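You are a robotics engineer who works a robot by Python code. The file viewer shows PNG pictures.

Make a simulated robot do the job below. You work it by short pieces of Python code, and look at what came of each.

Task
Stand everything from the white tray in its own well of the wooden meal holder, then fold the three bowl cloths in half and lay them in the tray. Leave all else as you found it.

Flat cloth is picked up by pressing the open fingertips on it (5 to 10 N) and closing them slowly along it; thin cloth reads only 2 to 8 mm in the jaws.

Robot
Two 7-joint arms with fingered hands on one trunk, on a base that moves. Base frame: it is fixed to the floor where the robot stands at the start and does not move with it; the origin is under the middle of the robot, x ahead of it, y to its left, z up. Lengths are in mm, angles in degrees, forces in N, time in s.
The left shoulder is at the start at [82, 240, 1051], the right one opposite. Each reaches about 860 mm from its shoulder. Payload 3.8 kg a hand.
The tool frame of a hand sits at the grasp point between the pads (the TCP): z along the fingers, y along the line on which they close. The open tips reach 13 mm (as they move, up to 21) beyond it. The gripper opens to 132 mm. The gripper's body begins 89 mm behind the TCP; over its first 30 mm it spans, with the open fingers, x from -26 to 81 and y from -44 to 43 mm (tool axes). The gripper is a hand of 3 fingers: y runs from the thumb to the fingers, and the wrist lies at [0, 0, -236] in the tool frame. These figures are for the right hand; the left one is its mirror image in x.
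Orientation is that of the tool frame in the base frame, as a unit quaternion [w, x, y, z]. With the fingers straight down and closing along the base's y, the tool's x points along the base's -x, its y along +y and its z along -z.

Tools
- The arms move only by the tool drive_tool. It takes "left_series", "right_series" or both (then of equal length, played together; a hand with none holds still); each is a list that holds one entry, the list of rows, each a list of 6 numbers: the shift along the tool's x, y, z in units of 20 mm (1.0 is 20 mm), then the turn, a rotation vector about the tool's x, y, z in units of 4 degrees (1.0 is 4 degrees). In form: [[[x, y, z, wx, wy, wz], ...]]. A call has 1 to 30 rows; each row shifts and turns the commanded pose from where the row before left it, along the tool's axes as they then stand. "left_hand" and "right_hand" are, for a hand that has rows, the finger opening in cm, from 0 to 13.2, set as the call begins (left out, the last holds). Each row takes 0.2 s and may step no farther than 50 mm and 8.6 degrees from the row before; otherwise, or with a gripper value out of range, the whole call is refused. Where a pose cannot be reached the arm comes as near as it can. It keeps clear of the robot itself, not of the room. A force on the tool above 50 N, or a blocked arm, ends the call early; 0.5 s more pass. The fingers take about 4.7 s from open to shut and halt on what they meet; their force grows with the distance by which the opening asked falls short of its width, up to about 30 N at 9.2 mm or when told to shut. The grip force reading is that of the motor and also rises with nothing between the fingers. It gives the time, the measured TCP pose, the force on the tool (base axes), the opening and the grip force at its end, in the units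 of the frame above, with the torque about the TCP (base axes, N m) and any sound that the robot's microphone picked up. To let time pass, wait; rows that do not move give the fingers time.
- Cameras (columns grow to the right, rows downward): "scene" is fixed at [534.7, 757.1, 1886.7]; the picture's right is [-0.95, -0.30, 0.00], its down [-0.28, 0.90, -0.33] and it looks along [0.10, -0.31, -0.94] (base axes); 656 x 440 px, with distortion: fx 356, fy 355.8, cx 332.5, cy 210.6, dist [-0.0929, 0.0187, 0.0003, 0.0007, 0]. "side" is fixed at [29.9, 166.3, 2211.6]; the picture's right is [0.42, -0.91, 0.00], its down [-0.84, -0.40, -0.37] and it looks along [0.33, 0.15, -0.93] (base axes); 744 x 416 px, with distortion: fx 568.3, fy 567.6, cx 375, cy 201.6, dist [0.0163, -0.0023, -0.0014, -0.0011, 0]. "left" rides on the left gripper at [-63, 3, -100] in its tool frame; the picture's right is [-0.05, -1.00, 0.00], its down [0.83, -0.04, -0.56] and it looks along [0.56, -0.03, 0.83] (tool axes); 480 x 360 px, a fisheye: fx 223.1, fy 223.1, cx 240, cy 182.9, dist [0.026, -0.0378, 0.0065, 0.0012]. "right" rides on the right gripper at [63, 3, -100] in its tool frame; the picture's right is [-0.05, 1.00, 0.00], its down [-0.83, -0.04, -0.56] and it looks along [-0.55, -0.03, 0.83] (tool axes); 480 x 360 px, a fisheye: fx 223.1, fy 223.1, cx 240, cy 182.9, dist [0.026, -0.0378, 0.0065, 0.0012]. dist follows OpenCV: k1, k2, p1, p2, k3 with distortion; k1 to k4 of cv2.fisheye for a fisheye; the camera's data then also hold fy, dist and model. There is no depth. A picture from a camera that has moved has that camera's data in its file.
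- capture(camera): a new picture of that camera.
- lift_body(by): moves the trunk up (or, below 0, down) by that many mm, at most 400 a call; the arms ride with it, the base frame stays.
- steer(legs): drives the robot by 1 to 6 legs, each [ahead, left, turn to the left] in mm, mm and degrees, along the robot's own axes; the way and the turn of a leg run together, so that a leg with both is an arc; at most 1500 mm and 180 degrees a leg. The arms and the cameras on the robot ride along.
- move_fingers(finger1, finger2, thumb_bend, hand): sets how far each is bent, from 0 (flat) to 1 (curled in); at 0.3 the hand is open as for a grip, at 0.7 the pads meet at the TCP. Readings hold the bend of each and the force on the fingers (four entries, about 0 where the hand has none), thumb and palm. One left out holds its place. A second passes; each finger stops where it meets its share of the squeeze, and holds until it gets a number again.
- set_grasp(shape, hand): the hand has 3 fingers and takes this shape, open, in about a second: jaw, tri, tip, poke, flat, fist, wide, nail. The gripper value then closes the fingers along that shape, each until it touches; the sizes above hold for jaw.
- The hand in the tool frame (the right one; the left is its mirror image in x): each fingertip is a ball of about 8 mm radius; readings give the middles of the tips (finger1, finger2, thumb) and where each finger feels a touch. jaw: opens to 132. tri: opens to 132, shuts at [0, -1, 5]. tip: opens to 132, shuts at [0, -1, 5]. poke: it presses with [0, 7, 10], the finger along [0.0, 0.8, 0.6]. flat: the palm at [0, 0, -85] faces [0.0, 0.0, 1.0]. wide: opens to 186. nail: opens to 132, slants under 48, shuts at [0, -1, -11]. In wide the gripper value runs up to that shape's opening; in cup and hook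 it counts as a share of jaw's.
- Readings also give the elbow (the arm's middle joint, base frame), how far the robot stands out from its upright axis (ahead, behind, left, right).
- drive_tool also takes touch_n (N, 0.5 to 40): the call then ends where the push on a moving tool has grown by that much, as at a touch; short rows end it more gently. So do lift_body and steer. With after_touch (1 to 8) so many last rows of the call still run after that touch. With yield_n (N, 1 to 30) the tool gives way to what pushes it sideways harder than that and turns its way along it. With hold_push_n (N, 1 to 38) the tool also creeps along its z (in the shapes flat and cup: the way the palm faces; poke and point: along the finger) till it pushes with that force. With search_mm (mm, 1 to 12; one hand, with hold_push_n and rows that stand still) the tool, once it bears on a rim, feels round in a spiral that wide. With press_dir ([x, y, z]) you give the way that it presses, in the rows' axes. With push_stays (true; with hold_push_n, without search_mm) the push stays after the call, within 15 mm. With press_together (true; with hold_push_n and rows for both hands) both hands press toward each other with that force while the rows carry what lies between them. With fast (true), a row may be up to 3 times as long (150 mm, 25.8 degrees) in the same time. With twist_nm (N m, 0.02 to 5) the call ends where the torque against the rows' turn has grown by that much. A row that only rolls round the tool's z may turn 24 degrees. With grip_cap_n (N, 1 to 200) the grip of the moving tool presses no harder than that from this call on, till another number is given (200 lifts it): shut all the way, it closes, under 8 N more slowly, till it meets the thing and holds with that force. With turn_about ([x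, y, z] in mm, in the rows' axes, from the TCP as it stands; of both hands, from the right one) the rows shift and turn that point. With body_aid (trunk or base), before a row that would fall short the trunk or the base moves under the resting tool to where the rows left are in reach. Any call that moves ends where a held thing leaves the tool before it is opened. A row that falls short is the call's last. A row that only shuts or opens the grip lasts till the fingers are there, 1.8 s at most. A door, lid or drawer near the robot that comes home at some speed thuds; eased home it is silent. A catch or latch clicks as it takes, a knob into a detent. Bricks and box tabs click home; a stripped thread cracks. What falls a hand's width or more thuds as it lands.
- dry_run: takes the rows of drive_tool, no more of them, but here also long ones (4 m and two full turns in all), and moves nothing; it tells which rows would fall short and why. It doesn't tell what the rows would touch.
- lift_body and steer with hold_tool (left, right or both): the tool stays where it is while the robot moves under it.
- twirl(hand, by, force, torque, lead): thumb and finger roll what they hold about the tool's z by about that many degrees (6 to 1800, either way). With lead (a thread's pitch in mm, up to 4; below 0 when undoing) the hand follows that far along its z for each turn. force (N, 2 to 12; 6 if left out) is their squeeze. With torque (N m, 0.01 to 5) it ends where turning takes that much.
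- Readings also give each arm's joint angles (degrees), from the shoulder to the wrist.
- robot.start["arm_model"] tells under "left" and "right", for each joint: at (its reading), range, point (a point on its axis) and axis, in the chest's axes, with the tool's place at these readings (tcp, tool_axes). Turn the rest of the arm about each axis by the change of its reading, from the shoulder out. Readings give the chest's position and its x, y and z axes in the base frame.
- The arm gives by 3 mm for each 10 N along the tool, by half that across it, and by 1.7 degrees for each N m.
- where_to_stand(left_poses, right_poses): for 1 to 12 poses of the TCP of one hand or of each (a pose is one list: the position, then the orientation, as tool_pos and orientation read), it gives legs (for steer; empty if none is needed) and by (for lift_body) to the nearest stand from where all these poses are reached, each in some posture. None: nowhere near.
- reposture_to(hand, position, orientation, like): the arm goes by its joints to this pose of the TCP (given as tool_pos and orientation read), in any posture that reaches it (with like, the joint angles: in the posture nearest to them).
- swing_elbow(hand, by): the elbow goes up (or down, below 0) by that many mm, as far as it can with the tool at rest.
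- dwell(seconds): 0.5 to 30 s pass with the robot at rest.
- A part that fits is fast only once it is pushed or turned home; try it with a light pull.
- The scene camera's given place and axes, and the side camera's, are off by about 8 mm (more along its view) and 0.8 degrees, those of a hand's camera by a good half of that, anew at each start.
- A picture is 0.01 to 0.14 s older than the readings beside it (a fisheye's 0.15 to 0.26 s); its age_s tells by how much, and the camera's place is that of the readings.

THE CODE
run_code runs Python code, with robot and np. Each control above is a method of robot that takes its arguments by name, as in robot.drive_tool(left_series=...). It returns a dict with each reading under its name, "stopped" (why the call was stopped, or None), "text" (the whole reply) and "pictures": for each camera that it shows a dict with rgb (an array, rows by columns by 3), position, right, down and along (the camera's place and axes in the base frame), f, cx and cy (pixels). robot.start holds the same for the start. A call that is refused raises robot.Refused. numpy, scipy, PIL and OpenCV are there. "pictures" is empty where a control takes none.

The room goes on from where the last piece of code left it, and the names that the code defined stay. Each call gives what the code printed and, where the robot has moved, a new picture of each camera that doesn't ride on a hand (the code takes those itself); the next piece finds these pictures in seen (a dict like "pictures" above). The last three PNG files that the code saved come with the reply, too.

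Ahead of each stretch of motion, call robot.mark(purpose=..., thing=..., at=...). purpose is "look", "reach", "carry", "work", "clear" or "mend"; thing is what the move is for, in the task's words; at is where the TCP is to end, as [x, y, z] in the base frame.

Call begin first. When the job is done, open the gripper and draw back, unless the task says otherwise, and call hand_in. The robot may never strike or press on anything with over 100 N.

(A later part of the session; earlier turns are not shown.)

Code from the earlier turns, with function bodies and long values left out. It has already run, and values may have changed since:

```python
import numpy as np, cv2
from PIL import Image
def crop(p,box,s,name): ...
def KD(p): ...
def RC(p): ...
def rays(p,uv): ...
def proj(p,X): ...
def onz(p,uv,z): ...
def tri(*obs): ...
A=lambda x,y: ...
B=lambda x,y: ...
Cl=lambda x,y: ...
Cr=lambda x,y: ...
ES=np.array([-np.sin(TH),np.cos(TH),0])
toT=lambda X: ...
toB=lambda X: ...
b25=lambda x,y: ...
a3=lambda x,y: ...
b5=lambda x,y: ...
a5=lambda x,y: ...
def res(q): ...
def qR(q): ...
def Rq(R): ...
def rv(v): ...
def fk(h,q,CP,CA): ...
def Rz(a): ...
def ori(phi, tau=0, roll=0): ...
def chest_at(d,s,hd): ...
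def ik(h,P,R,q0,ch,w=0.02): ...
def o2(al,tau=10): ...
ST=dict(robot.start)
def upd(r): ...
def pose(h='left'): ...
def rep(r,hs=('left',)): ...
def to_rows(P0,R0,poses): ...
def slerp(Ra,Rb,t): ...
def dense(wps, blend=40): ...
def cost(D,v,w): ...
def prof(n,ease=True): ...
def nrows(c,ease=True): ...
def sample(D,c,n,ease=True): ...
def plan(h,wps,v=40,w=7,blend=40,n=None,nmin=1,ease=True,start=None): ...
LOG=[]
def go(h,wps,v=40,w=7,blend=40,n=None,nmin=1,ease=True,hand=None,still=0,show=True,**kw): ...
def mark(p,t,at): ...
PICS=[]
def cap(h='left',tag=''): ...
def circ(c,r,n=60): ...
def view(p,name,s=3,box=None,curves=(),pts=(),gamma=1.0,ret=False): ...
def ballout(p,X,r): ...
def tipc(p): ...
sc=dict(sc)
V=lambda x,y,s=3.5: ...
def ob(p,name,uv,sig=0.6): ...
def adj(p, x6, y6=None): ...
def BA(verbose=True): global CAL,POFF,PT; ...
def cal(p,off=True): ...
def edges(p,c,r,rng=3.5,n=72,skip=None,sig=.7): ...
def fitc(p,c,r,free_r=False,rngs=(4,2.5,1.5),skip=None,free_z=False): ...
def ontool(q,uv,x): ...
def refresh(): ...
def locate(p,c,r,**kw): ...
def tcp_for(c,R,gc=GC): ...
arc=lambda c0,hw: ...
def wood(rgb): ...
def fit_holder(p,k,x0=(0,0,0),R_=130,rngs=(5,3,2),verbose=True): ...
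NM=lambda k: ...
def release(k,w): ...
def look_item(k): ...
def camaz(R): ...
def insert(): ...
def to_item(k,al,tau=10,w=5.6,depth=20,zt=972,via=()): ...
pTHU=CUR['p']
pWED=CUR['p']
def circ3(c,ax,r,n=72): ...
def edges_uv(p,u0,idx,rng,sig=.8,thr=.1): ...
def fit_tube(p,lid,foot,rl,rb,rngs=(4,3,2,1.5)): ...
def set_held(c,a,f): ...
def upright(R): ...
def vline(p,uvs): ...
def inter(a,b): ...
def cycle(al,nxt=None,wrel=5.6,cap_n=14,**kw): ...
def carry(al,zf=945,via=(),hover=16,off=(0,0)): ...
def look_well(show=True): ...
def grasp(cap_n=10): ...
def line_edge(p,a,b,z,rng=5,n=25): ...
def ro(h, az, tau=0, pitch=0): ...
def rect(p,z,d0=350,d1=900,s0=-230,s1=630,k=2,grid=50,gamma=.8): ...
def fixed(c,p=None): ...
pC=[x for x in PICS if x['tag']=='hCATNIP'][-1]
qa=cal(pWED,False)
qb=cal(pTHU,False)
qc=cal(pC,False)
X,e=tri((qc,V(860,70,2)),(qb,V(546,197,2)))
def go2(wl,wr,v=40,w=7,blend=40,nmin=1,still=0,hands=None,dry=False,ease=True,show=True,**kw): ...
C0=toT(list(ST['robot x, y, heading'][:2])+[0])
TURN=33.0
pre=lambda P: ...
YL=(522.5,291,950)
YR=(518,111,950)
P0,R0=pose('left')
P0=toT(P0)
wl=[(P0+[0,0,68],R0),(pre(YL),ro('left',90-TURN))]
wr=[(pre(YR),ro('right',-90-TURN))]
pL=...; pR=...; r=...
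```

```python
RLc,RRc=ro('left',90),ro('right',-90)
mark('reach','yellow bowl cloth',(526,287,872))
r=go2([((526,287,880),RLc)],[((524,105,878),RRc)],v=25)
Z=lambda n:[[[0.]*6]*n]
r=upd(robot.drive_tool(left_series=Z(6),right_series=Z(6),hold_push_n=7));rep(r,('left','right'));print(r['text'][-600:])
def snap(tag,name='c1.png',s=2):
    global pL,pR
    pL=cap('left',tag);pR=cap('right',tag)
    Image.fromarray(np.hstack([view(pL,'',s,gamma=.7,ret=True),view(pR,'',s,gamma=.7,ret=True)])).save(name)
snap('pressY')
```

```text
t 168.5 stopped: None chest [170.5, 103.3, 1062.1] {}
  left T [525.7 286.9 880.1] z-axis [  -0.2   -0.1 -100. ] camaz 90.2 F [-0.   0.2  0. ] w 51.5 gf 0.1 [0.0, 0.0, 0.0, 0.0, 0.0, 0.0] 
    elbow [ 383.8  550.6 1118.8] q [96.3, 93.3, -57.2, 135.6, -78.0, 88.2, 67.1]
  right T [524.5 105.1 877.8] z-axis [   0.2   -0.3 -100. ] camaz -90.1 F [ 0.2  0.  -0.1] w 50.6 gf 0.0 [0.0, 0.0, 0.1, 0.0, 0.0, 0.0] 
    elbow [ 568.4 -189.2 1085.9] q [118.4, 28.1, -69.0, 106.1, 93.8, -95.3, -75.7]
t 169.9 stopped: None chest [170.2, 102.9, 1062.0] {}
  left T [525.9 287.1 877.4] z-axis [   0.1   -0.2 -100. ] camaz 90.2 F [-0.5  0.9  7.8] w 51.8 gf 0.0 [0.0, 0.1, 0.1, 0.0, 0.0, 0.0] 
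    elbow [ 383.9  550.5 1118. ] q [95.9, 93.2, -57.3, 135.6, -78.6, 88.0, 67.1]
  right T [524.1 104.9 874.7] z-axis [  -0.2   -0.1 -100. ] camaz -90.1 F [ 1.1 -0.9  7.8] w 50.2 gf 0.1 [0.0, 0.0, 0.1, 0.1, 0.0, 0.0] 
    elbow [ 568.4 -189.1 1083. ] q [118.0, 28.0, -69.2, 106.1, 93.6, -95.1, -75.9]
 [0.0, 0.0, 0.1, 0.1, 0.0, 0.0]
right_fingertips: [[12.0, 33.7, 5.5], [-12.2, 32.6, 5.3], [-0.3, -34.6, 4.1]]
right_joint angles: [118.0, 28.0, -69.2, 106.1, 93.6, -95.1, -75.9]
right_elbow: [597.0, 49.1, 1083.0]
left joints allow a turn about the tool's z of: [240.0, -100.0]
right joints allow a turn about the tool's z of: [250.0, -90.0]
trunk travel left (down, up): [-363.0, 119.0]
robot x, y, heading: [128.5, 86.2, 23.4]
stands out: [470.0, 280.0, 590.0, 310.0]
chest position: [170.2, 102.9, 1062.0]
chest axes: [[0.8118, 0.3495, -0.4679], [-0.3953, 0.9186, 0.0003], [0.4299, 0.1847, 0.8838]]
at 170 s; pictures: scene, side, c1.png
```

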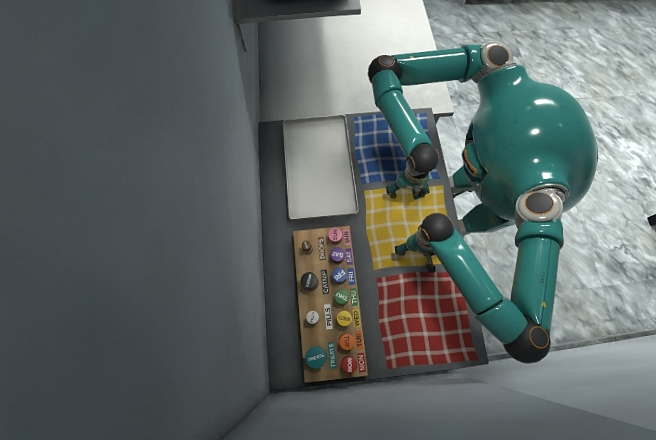

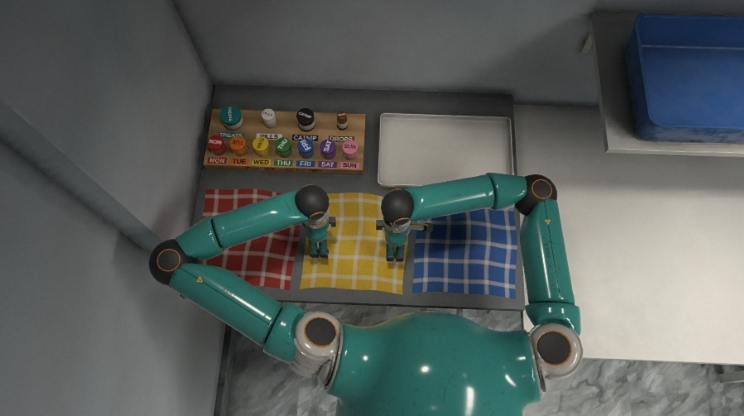

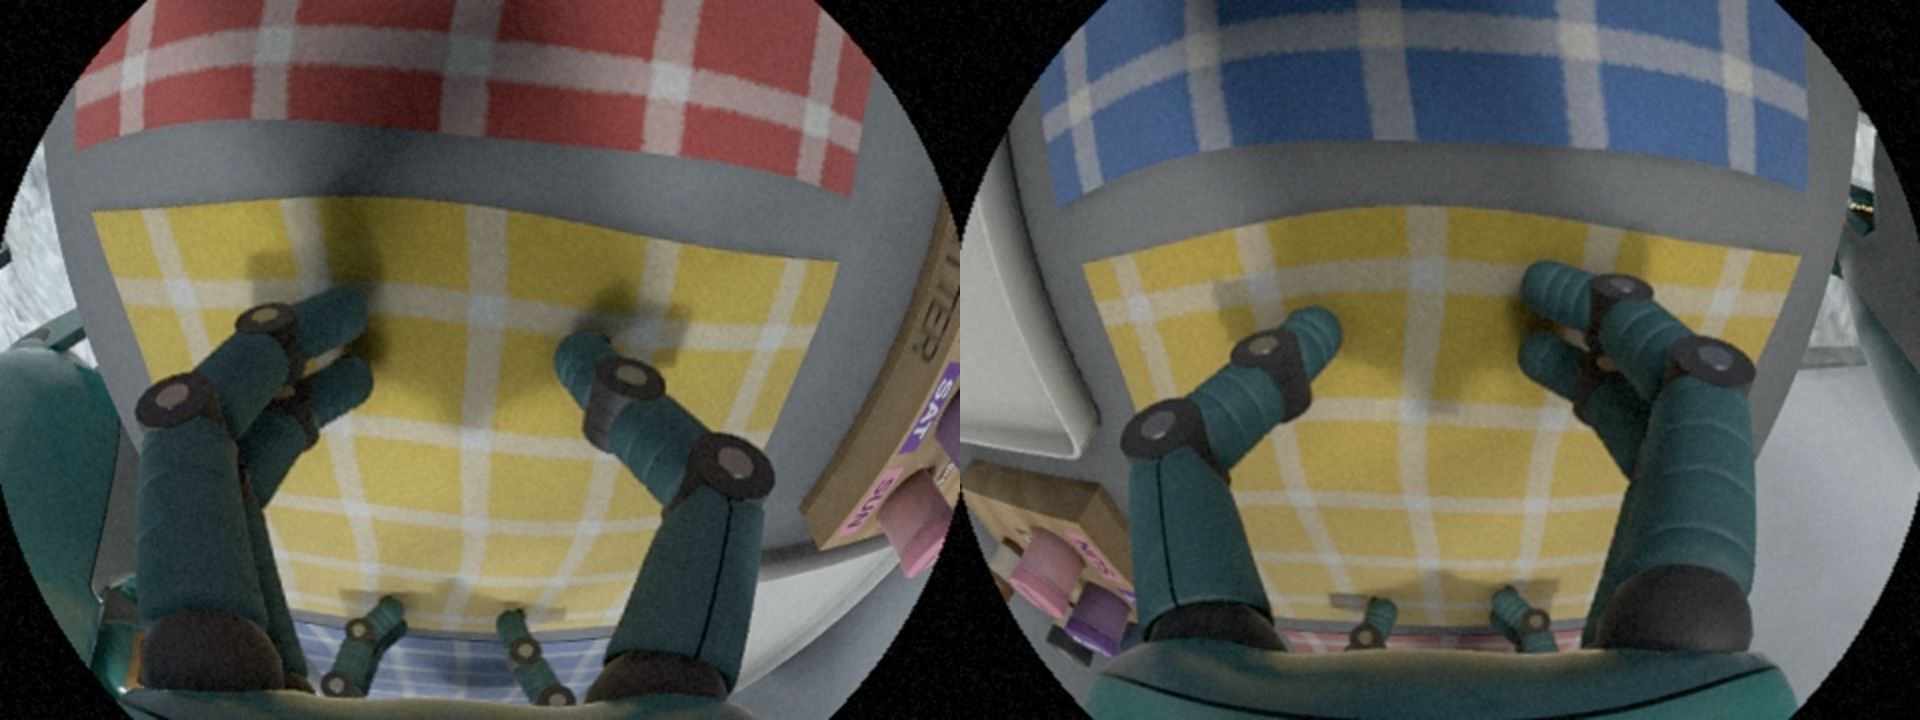

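```python
mark('work','yellow bowl cloth',(526,287,877))
r=upd(robot.drive_tool(left_series=Z(12),right_series=Z(12),left_hand=0,right_hand=0,hold_push_n=7,grip_cap_n=25));rep(r,('left','right'))
print(r['left_fingertips'],r['right_fingertips'],r.get('left_touch'),r.get('right_touch'))
snap('pinchY')
```

```text
t 174.8 stopped: None chest [170.3, 102.9, 1062.0] {}
  left T [526.2 286.2 877.8] z-axis [   0.2   -0.3 -100. ] camaz 90.1 F [-0.3 -1.1  7.4] w 9.0 gf 25.0 [0.0, 0.0, 0.1, 0.0, 0.0, 0.0] 
    elbow [ 383.9  550.5 1118. ] q [95.8, 93.3, -57.1, 135.8, -78.7, 87.8, 67.2]
  right T [524.6 105.9 874.7] z-axis [   0.2    0.1 -100. ] camaz -90.1 F [1.  0.5 6.5] w 5.8 gf 25.0 [0.1, 0.0, 0.0, 0.0, 0.0, 0.0] 
    elbow [ 568.4 -189.1 1083. ] q [118.0, 28.0, -69.2, 106.1, 93.3, -95.0, -75.8]
[[-12.5, 6.9, 3.5], [11.3, 3.5, 2.2], [1.4, -10.3, 1.0]] [[11.8, 17.1, 4.4], [-11.6, 17.0, 4.3], [0.2, 8.2, -2.3]] None None
at 175 s; pictures: scene, side, c1.png
```

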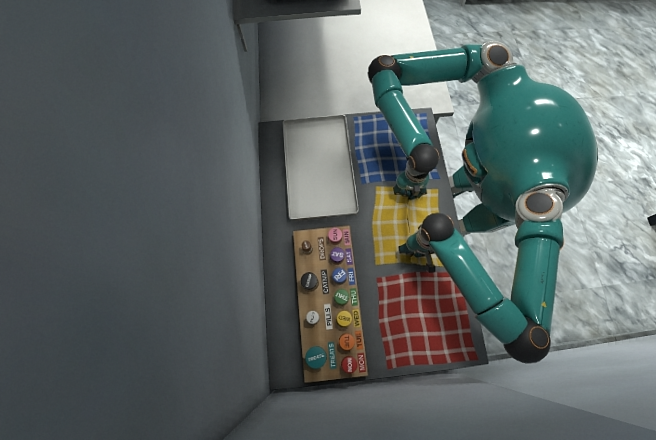

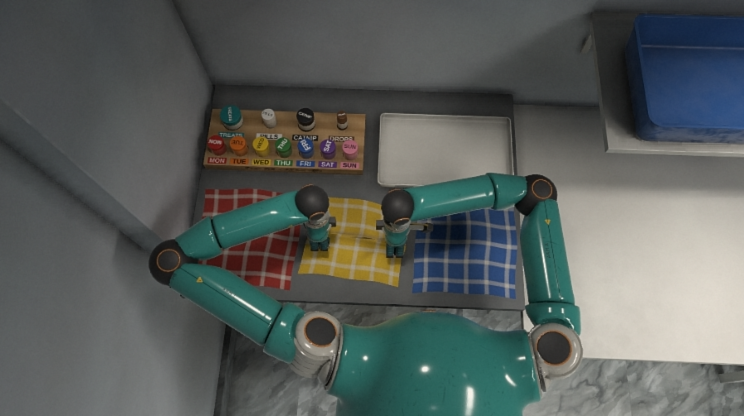

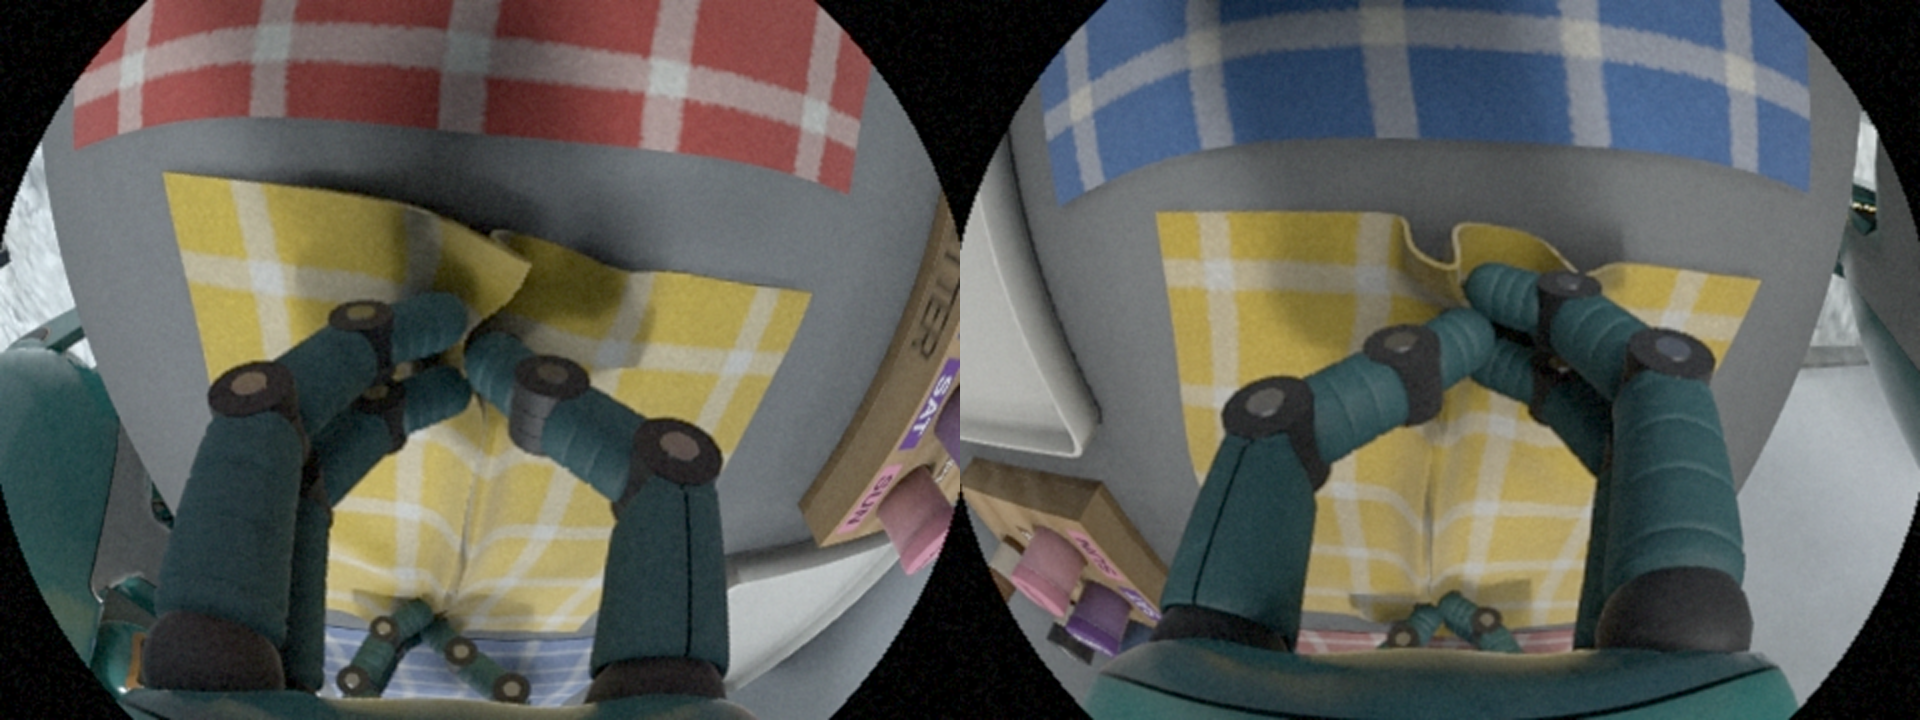

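```python
Image.fromarray(np.hstack([view(pL,'',5,box=(150,80,330,320),gamma=.7,ret=True),view(pR,'',5,box=(150,80,330,320),gamma=.7,ret=True)])).save('c0.png')
PL0=toT(pose('left')[0]);PR0=toT(pose('right')[0])
mark('work','yellow bowl cloth',PL0+[20,-20,145])
dl=np.array([20,-20,145.])
r=go2([(PL0+[0,0,50],RLc),(PL0+dl,RLc)],[(PR0+[0,0,50],RRc),(PR0+dl,RRc)],v=16,still=2)
snap('liftY')
def zoom(name='z.png'):
    a=robot.capture(camera='scene')['pictures']['scene'];b=robot.capture(camera='side')['pictures']['side']
    Image.fromarray(np.hstack([view(a,'',5,box=(270,100,450,290),gamma=.8,ret=True),view(b,'',5,box=(290,100,530,290),gamma=.8,ret=True)])).save(name)
zoom()
```

```text
t 177.4 stopped: None chest [170.6, 103.6, 1061.4] {}
  left T [ 545.3  266.2 1019.7] z-axis [   0.2    0.1 -100. ] camaz 90.0 F [-0.  -1.8 -0.5] w 7.0 gf 24.8 [0.0, 0.0, 0.1, 0.1, 0.1, 0.0] 
    elbow [ 423.4  518.5 1152.9] q [115.1, 85.4, -50.5, 121.6, -62.6, 107.8, 69.6]
  right T [ 544.5   85.2 1017. ] z-axis [   0.    0. -100.] camaz -90.1 F [ 0.2  1.7 -0.5] w 2.9 gf 25.1 [0.1, 0.0, 0.0, 0.0, 0.0, 0.0] 
    elbow [ 547.9 -206.4 1187. ] q [134.7, 35.3, -65.6, 97.6, 111.2, -100.7, -83.8]
at 178 s; pictures: scene, side, c0.png, c1.png
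```

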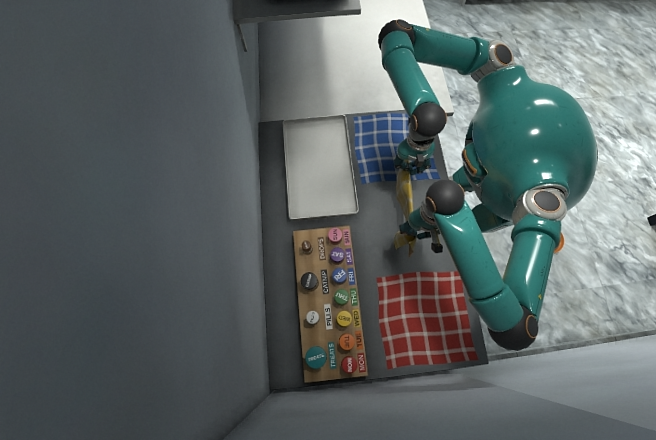

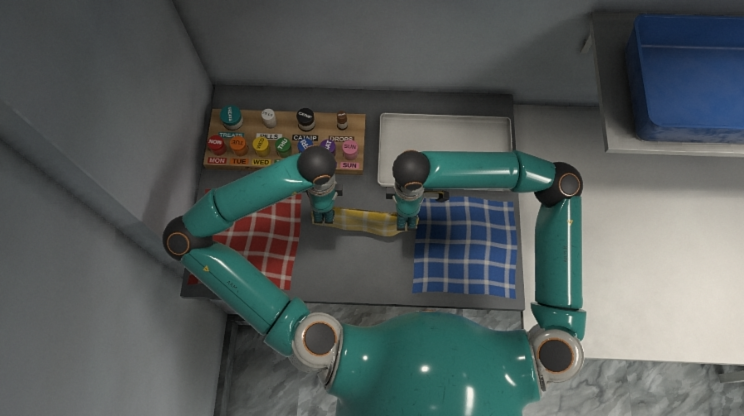

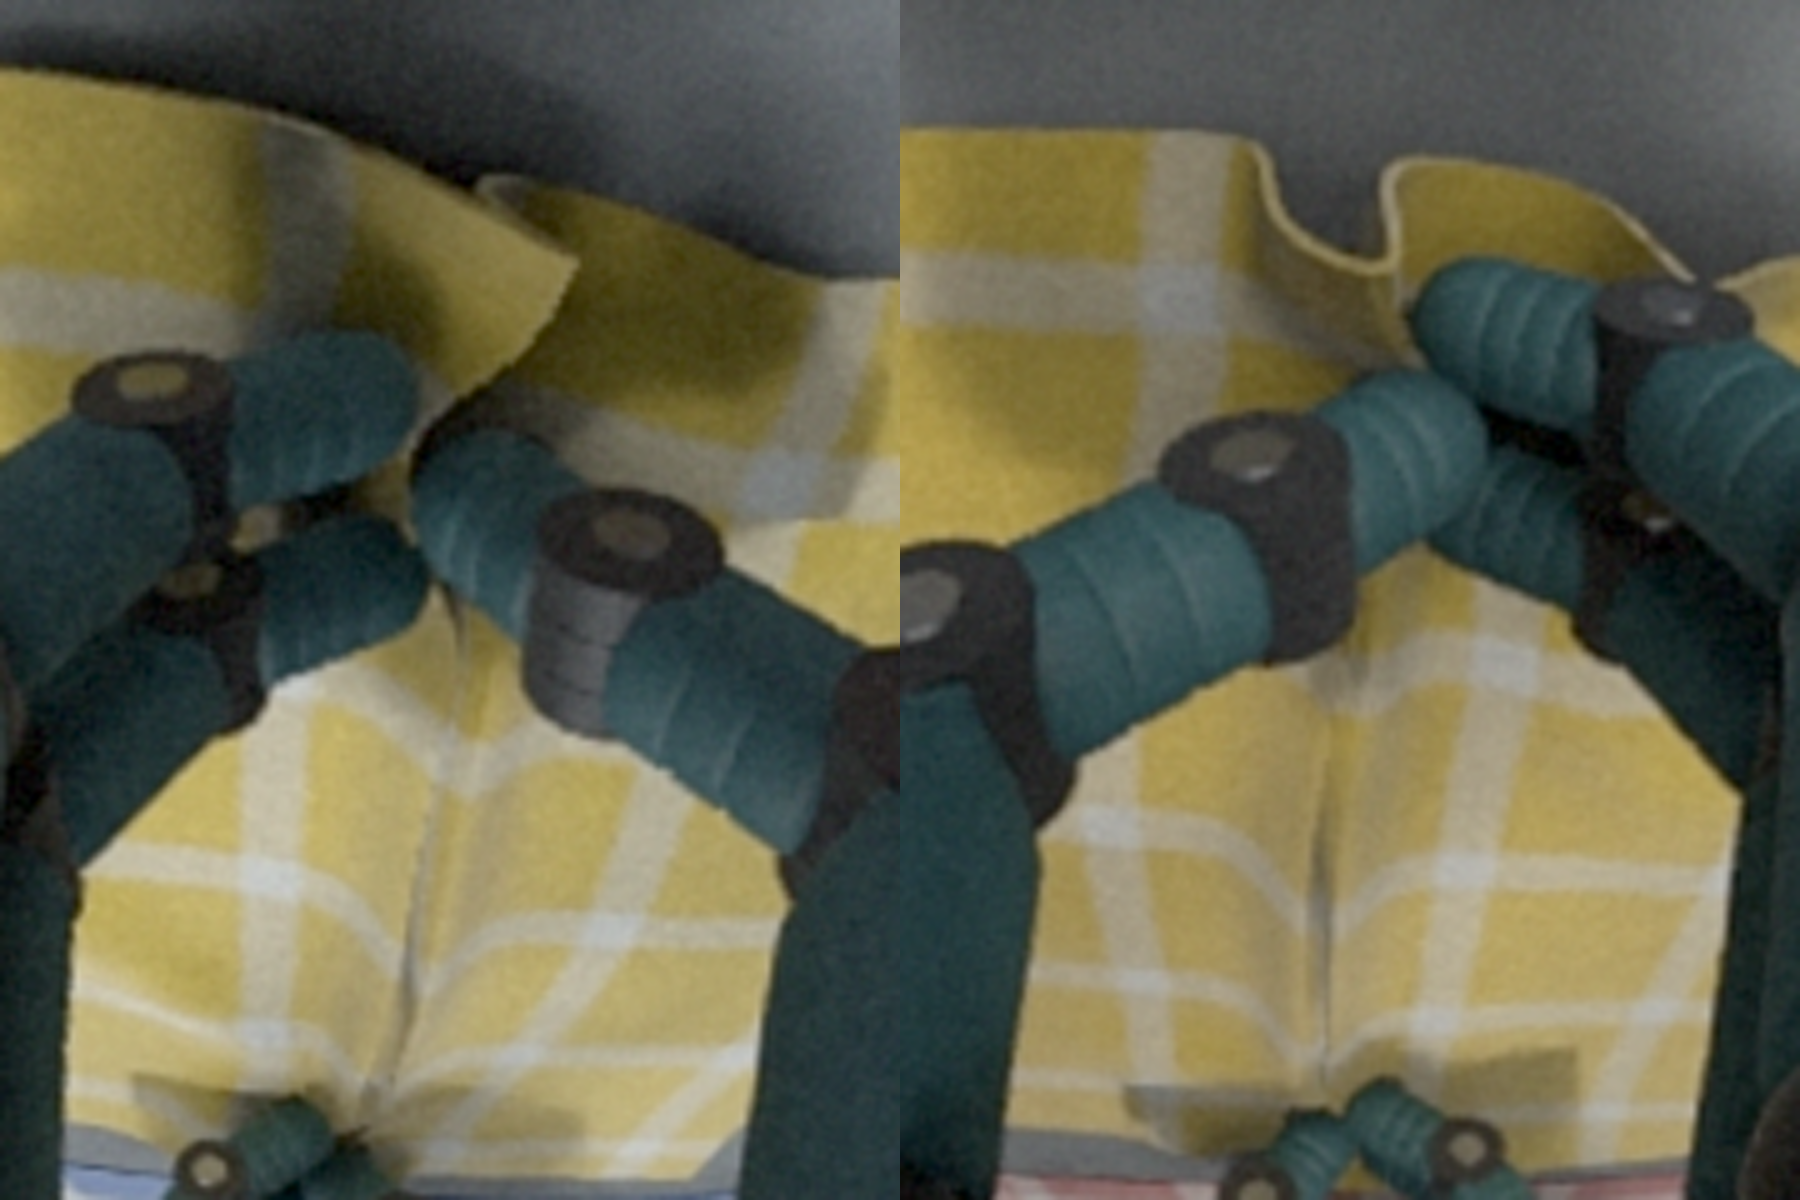

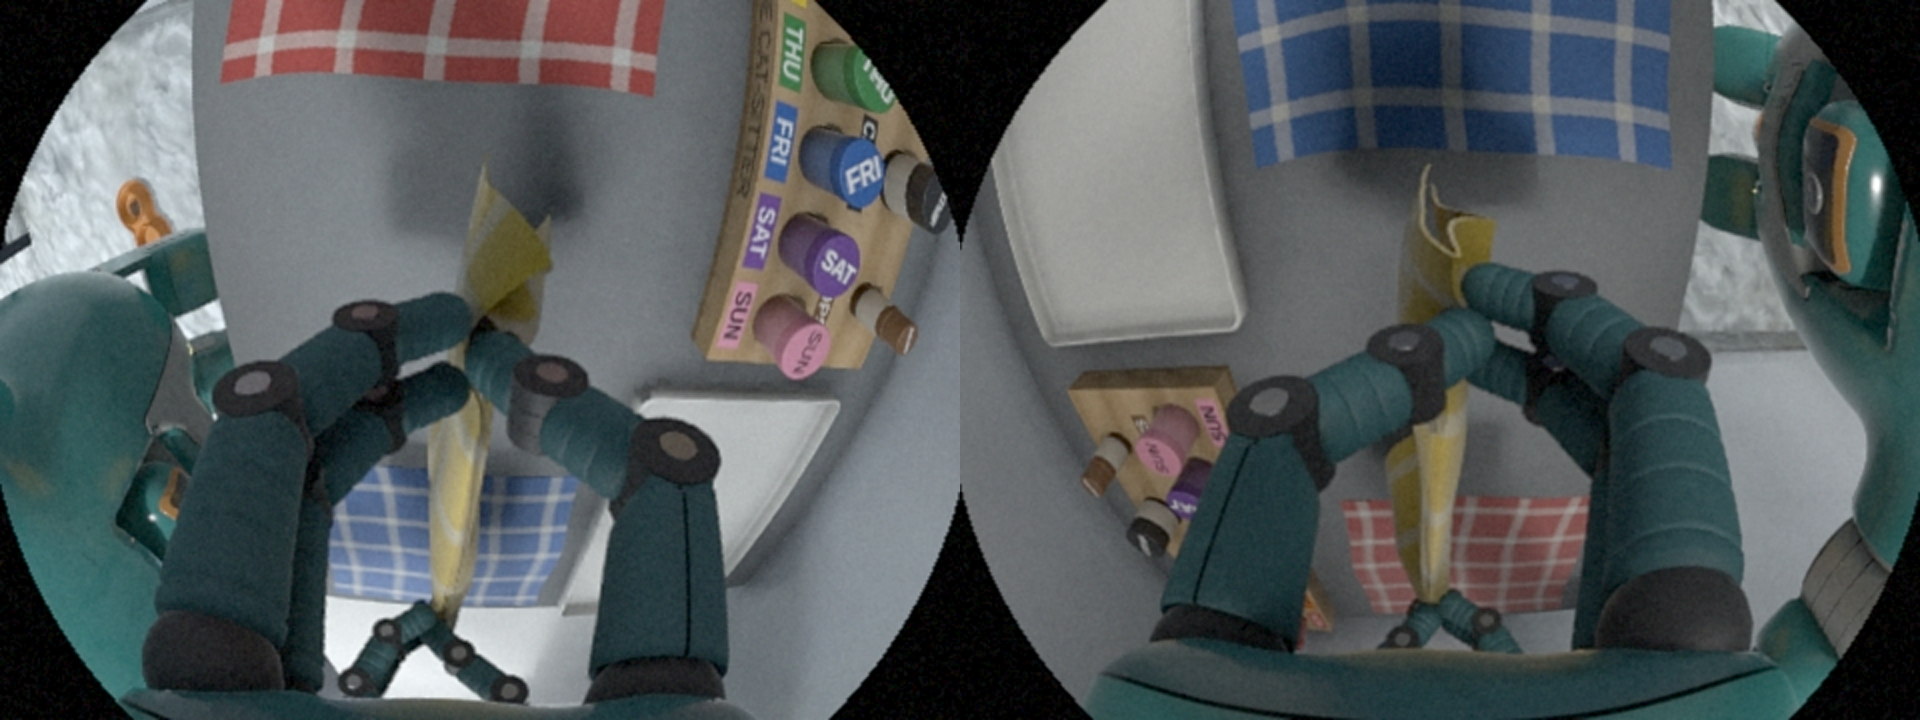

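View /workdir/runs/start0/z.png

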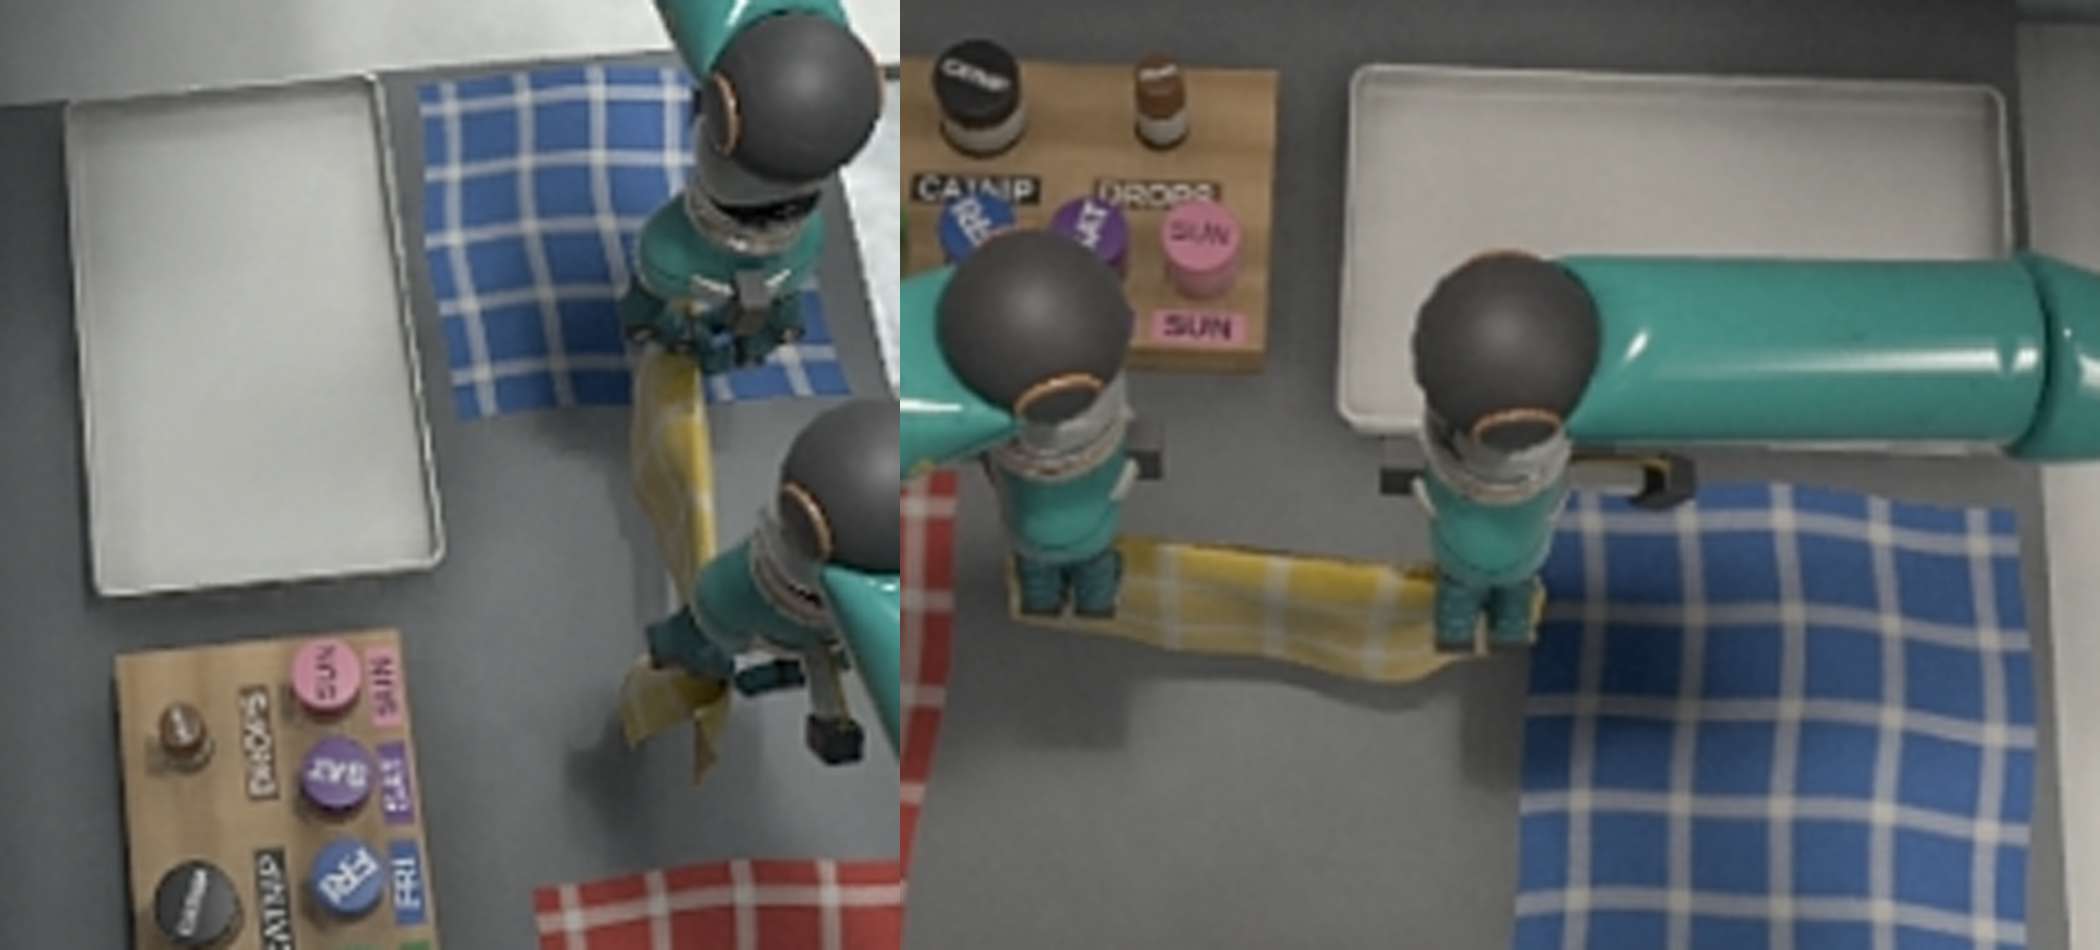

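```python
b=fixed('side');a=fixed('scene')
PL=toT(pose('left')[0]);PR=toT(pose('right')[0])
cvs=lambda p:[proj(p,toB([[545,s_,z_] for s_ in np.arange(50,305,6)])) for z_ in (1010,950,890)]
Image.fromarray(np.hstack([view(b,'',9,box=(300,190,430,260),gamma=.7,ret=True,curves=cvs(b)),view(a,'',5,box=(370,140,450,266),gamma=.7,ret=True)])).save('z2.png')
Image.fromarray(np.hstack([view(pL,'',5,box=(160,60,320,330),gamma=.7,ret=True),view(pR,'',5,box=(160,60,320,330),gamma=.7,ret=True)])).save('z3.png')
print(ST['left_fingertips'],ST['right_fingertips'])
```

```text
[[-11.7, 4.8, 3.9], [12.9, 5.1, 3.6], [1.4, -10.3, 1.0]] [[12.3, 15.9, 3.8], [-12.8, 14.7, 4.3], [0.4, 8.1, -1.1]]
at 178 s; pictures: z2.png, z3.png
```

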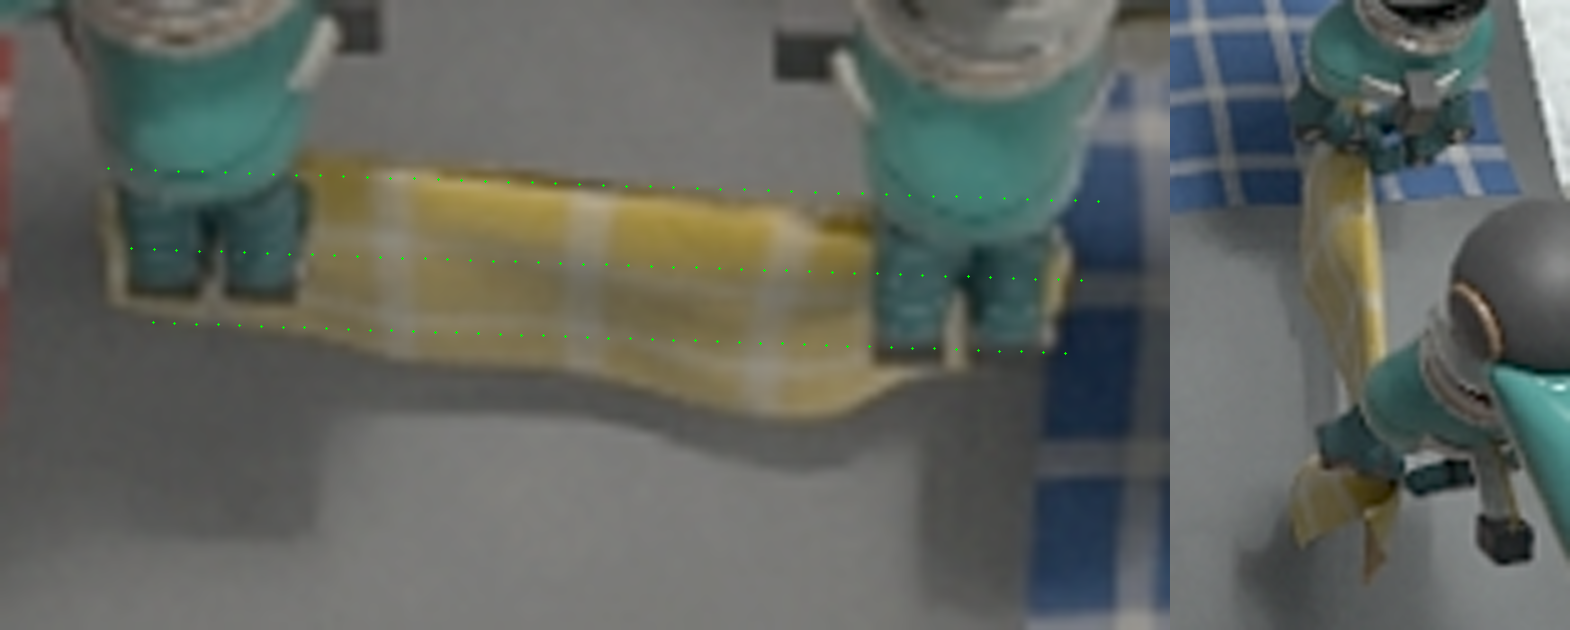

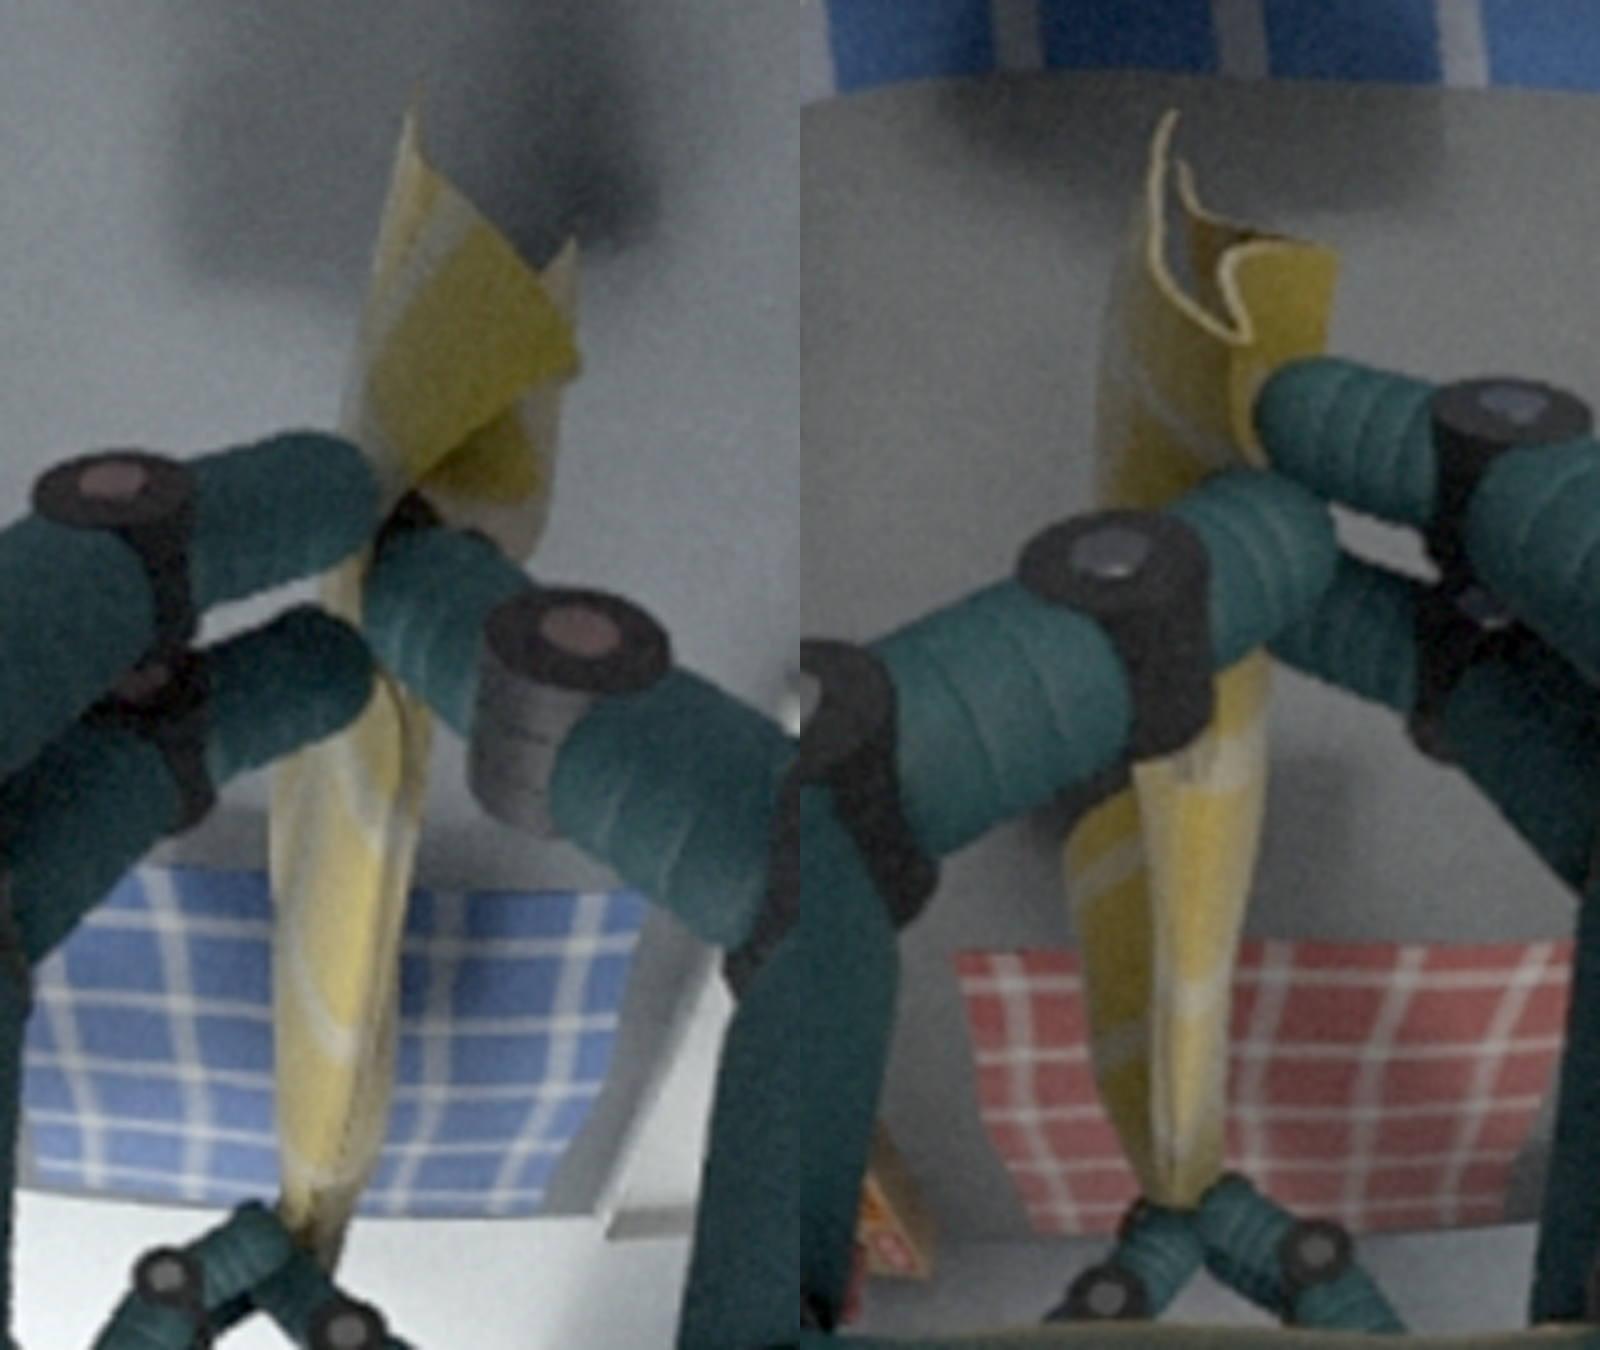

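```python
def pinch_pt(h):
    t=np.array(ST[h+'_fingertips']);return np.array([0,((t[0,1]+t[1,1])/2+t[2,1])/2,3.])
def pair_rows(wps,half,roff=(5,0,-2.7),v=25,w=5,blend=40,still=0,ease=True,settle=.4,taus=(0,0),skew=0):
    # wps: [(centre of the two pinches, pitch)], both hands keep their spacing
    pp={h:pinch_pt(h) for h in('left','right')};S={h:pose(h) for h in pp}
    X={h:toT(S[h][0]+S[h][1]@pp[h]) for h in pp};c0=(X['left']+X['right']-roff)/2
    z=toT(S['left'][1][:,2]);p0=np.degrees(np.arctan2(z[0],-z[2]))
    Rp=lambda a:rv(-ES*np.radians(a))
    D=dense([(toB(c0),Rp(p0))]+[(toB(c),Rp(a)) for c,a in wps],blend);c=cost(D,v,w);n=nrows(c[-1],ease);sm=sample(D,c,n,ease);out={}
    for h,sg in(('left',1),('right',-1)):
        o1=np.array([skew*sg,half*sg,0.])+(roff if h=='right' else np.zeros(3));o0=X[h]-c0
        B0=Rp(p0).T@S[h][1];B1=ro(h,90*sg,taus[0 if h=='left' else 1]);ps=[]
        for i,(C,Q) in enumerate(sm):
            t=min(1,(i+1)/max(1,n*settle));R=Q@slerp(B0,B1,t);ps.append((C+toB(o0+(o1-o0)*t)-R@pp[h],R))
        out[h+'_series']=[to_rows(*S[h],ps)+[[0.]*6]*still]
    return out
a=pair_rows([((590,10,1024),8),((720,-20,1024),25),((858,-20,1020),40),((858,-20,984),40)],89.5,blend=[0,50,50,25,0],still=2)
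print(len(a['left_series'][0]),robot.dry_run(**a)['text'])
```

```text
23 every row is in reach
left fingertips at the last pose, as now bent (base frame): [[752.0, 409.0, 977.0], [762.0, 387.0, 977.0], [766.0, 402.0, 989.0]]
right fingertips at the last pose, as now bent (base frame): [[839.0, 227.0, 978.0], [831.0, 249.0, 979.0], [837.0, 239.0, 987.0]]
at 178 s; pictures: scene, side
```

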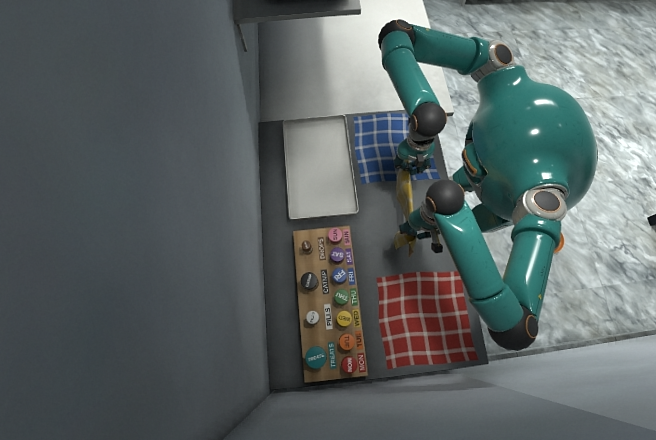

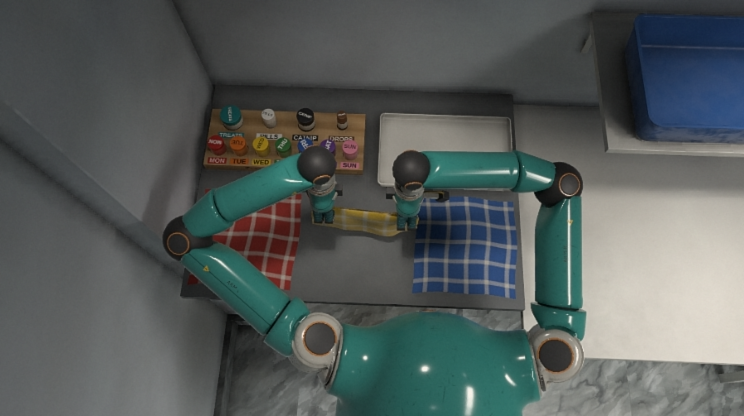

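```python
a=pair_rows([((590,10,1024),8),((720,-20,1024),25),((855,-20,1020),38),((855,-20,988),38)],89.5,blend=[0,50,50,25,0],still=2)
mark('carry','yellow bowl cloth',(722,69.5,886))
r=upd(robot.drive_tool(**a));rep(r,('left','right'))
snap('farY','c3.png');zoom('z4.png')
```

```text
t 180.9 stopped: stopped in row 11 (right hand): the held thing left the tool; the commanded pose is now the measured one chest [170.7, 103.3, 1063.0] {}
  left T [ 661.2   81.6 1025.1] z-axis [ 29.7   0.6 -95.5] camaz 89.8 F [ 0.3  0.1 -0.4] w 3.8 gf 25.0 [0.0, 0.0, 0.0, 0.0, 0.0, 0.0] 
    elbow [ 530.   365.5 1182.9] q [130.7, 53.0, -67.5, 103.8, -85.5, 98.8, 80.1]
  right T [ 680.8  -97.2 1028. ] z-axis [ 30.1  -0.7 -95.4] camaz -90.0 F [ 0.2 -0.1 -0.3] w 0.0 gf 24.8 [0.1, 0.0, 0.0, 0.0, 0.0, 0.0] 
    elbow [ 506.1 -365.9 1178. ] q [127.9, 64.3, -66.9, 106.0, 95.0, -97.8, -108.7]
at 185 s; pictures: scene, side, c3.png
```

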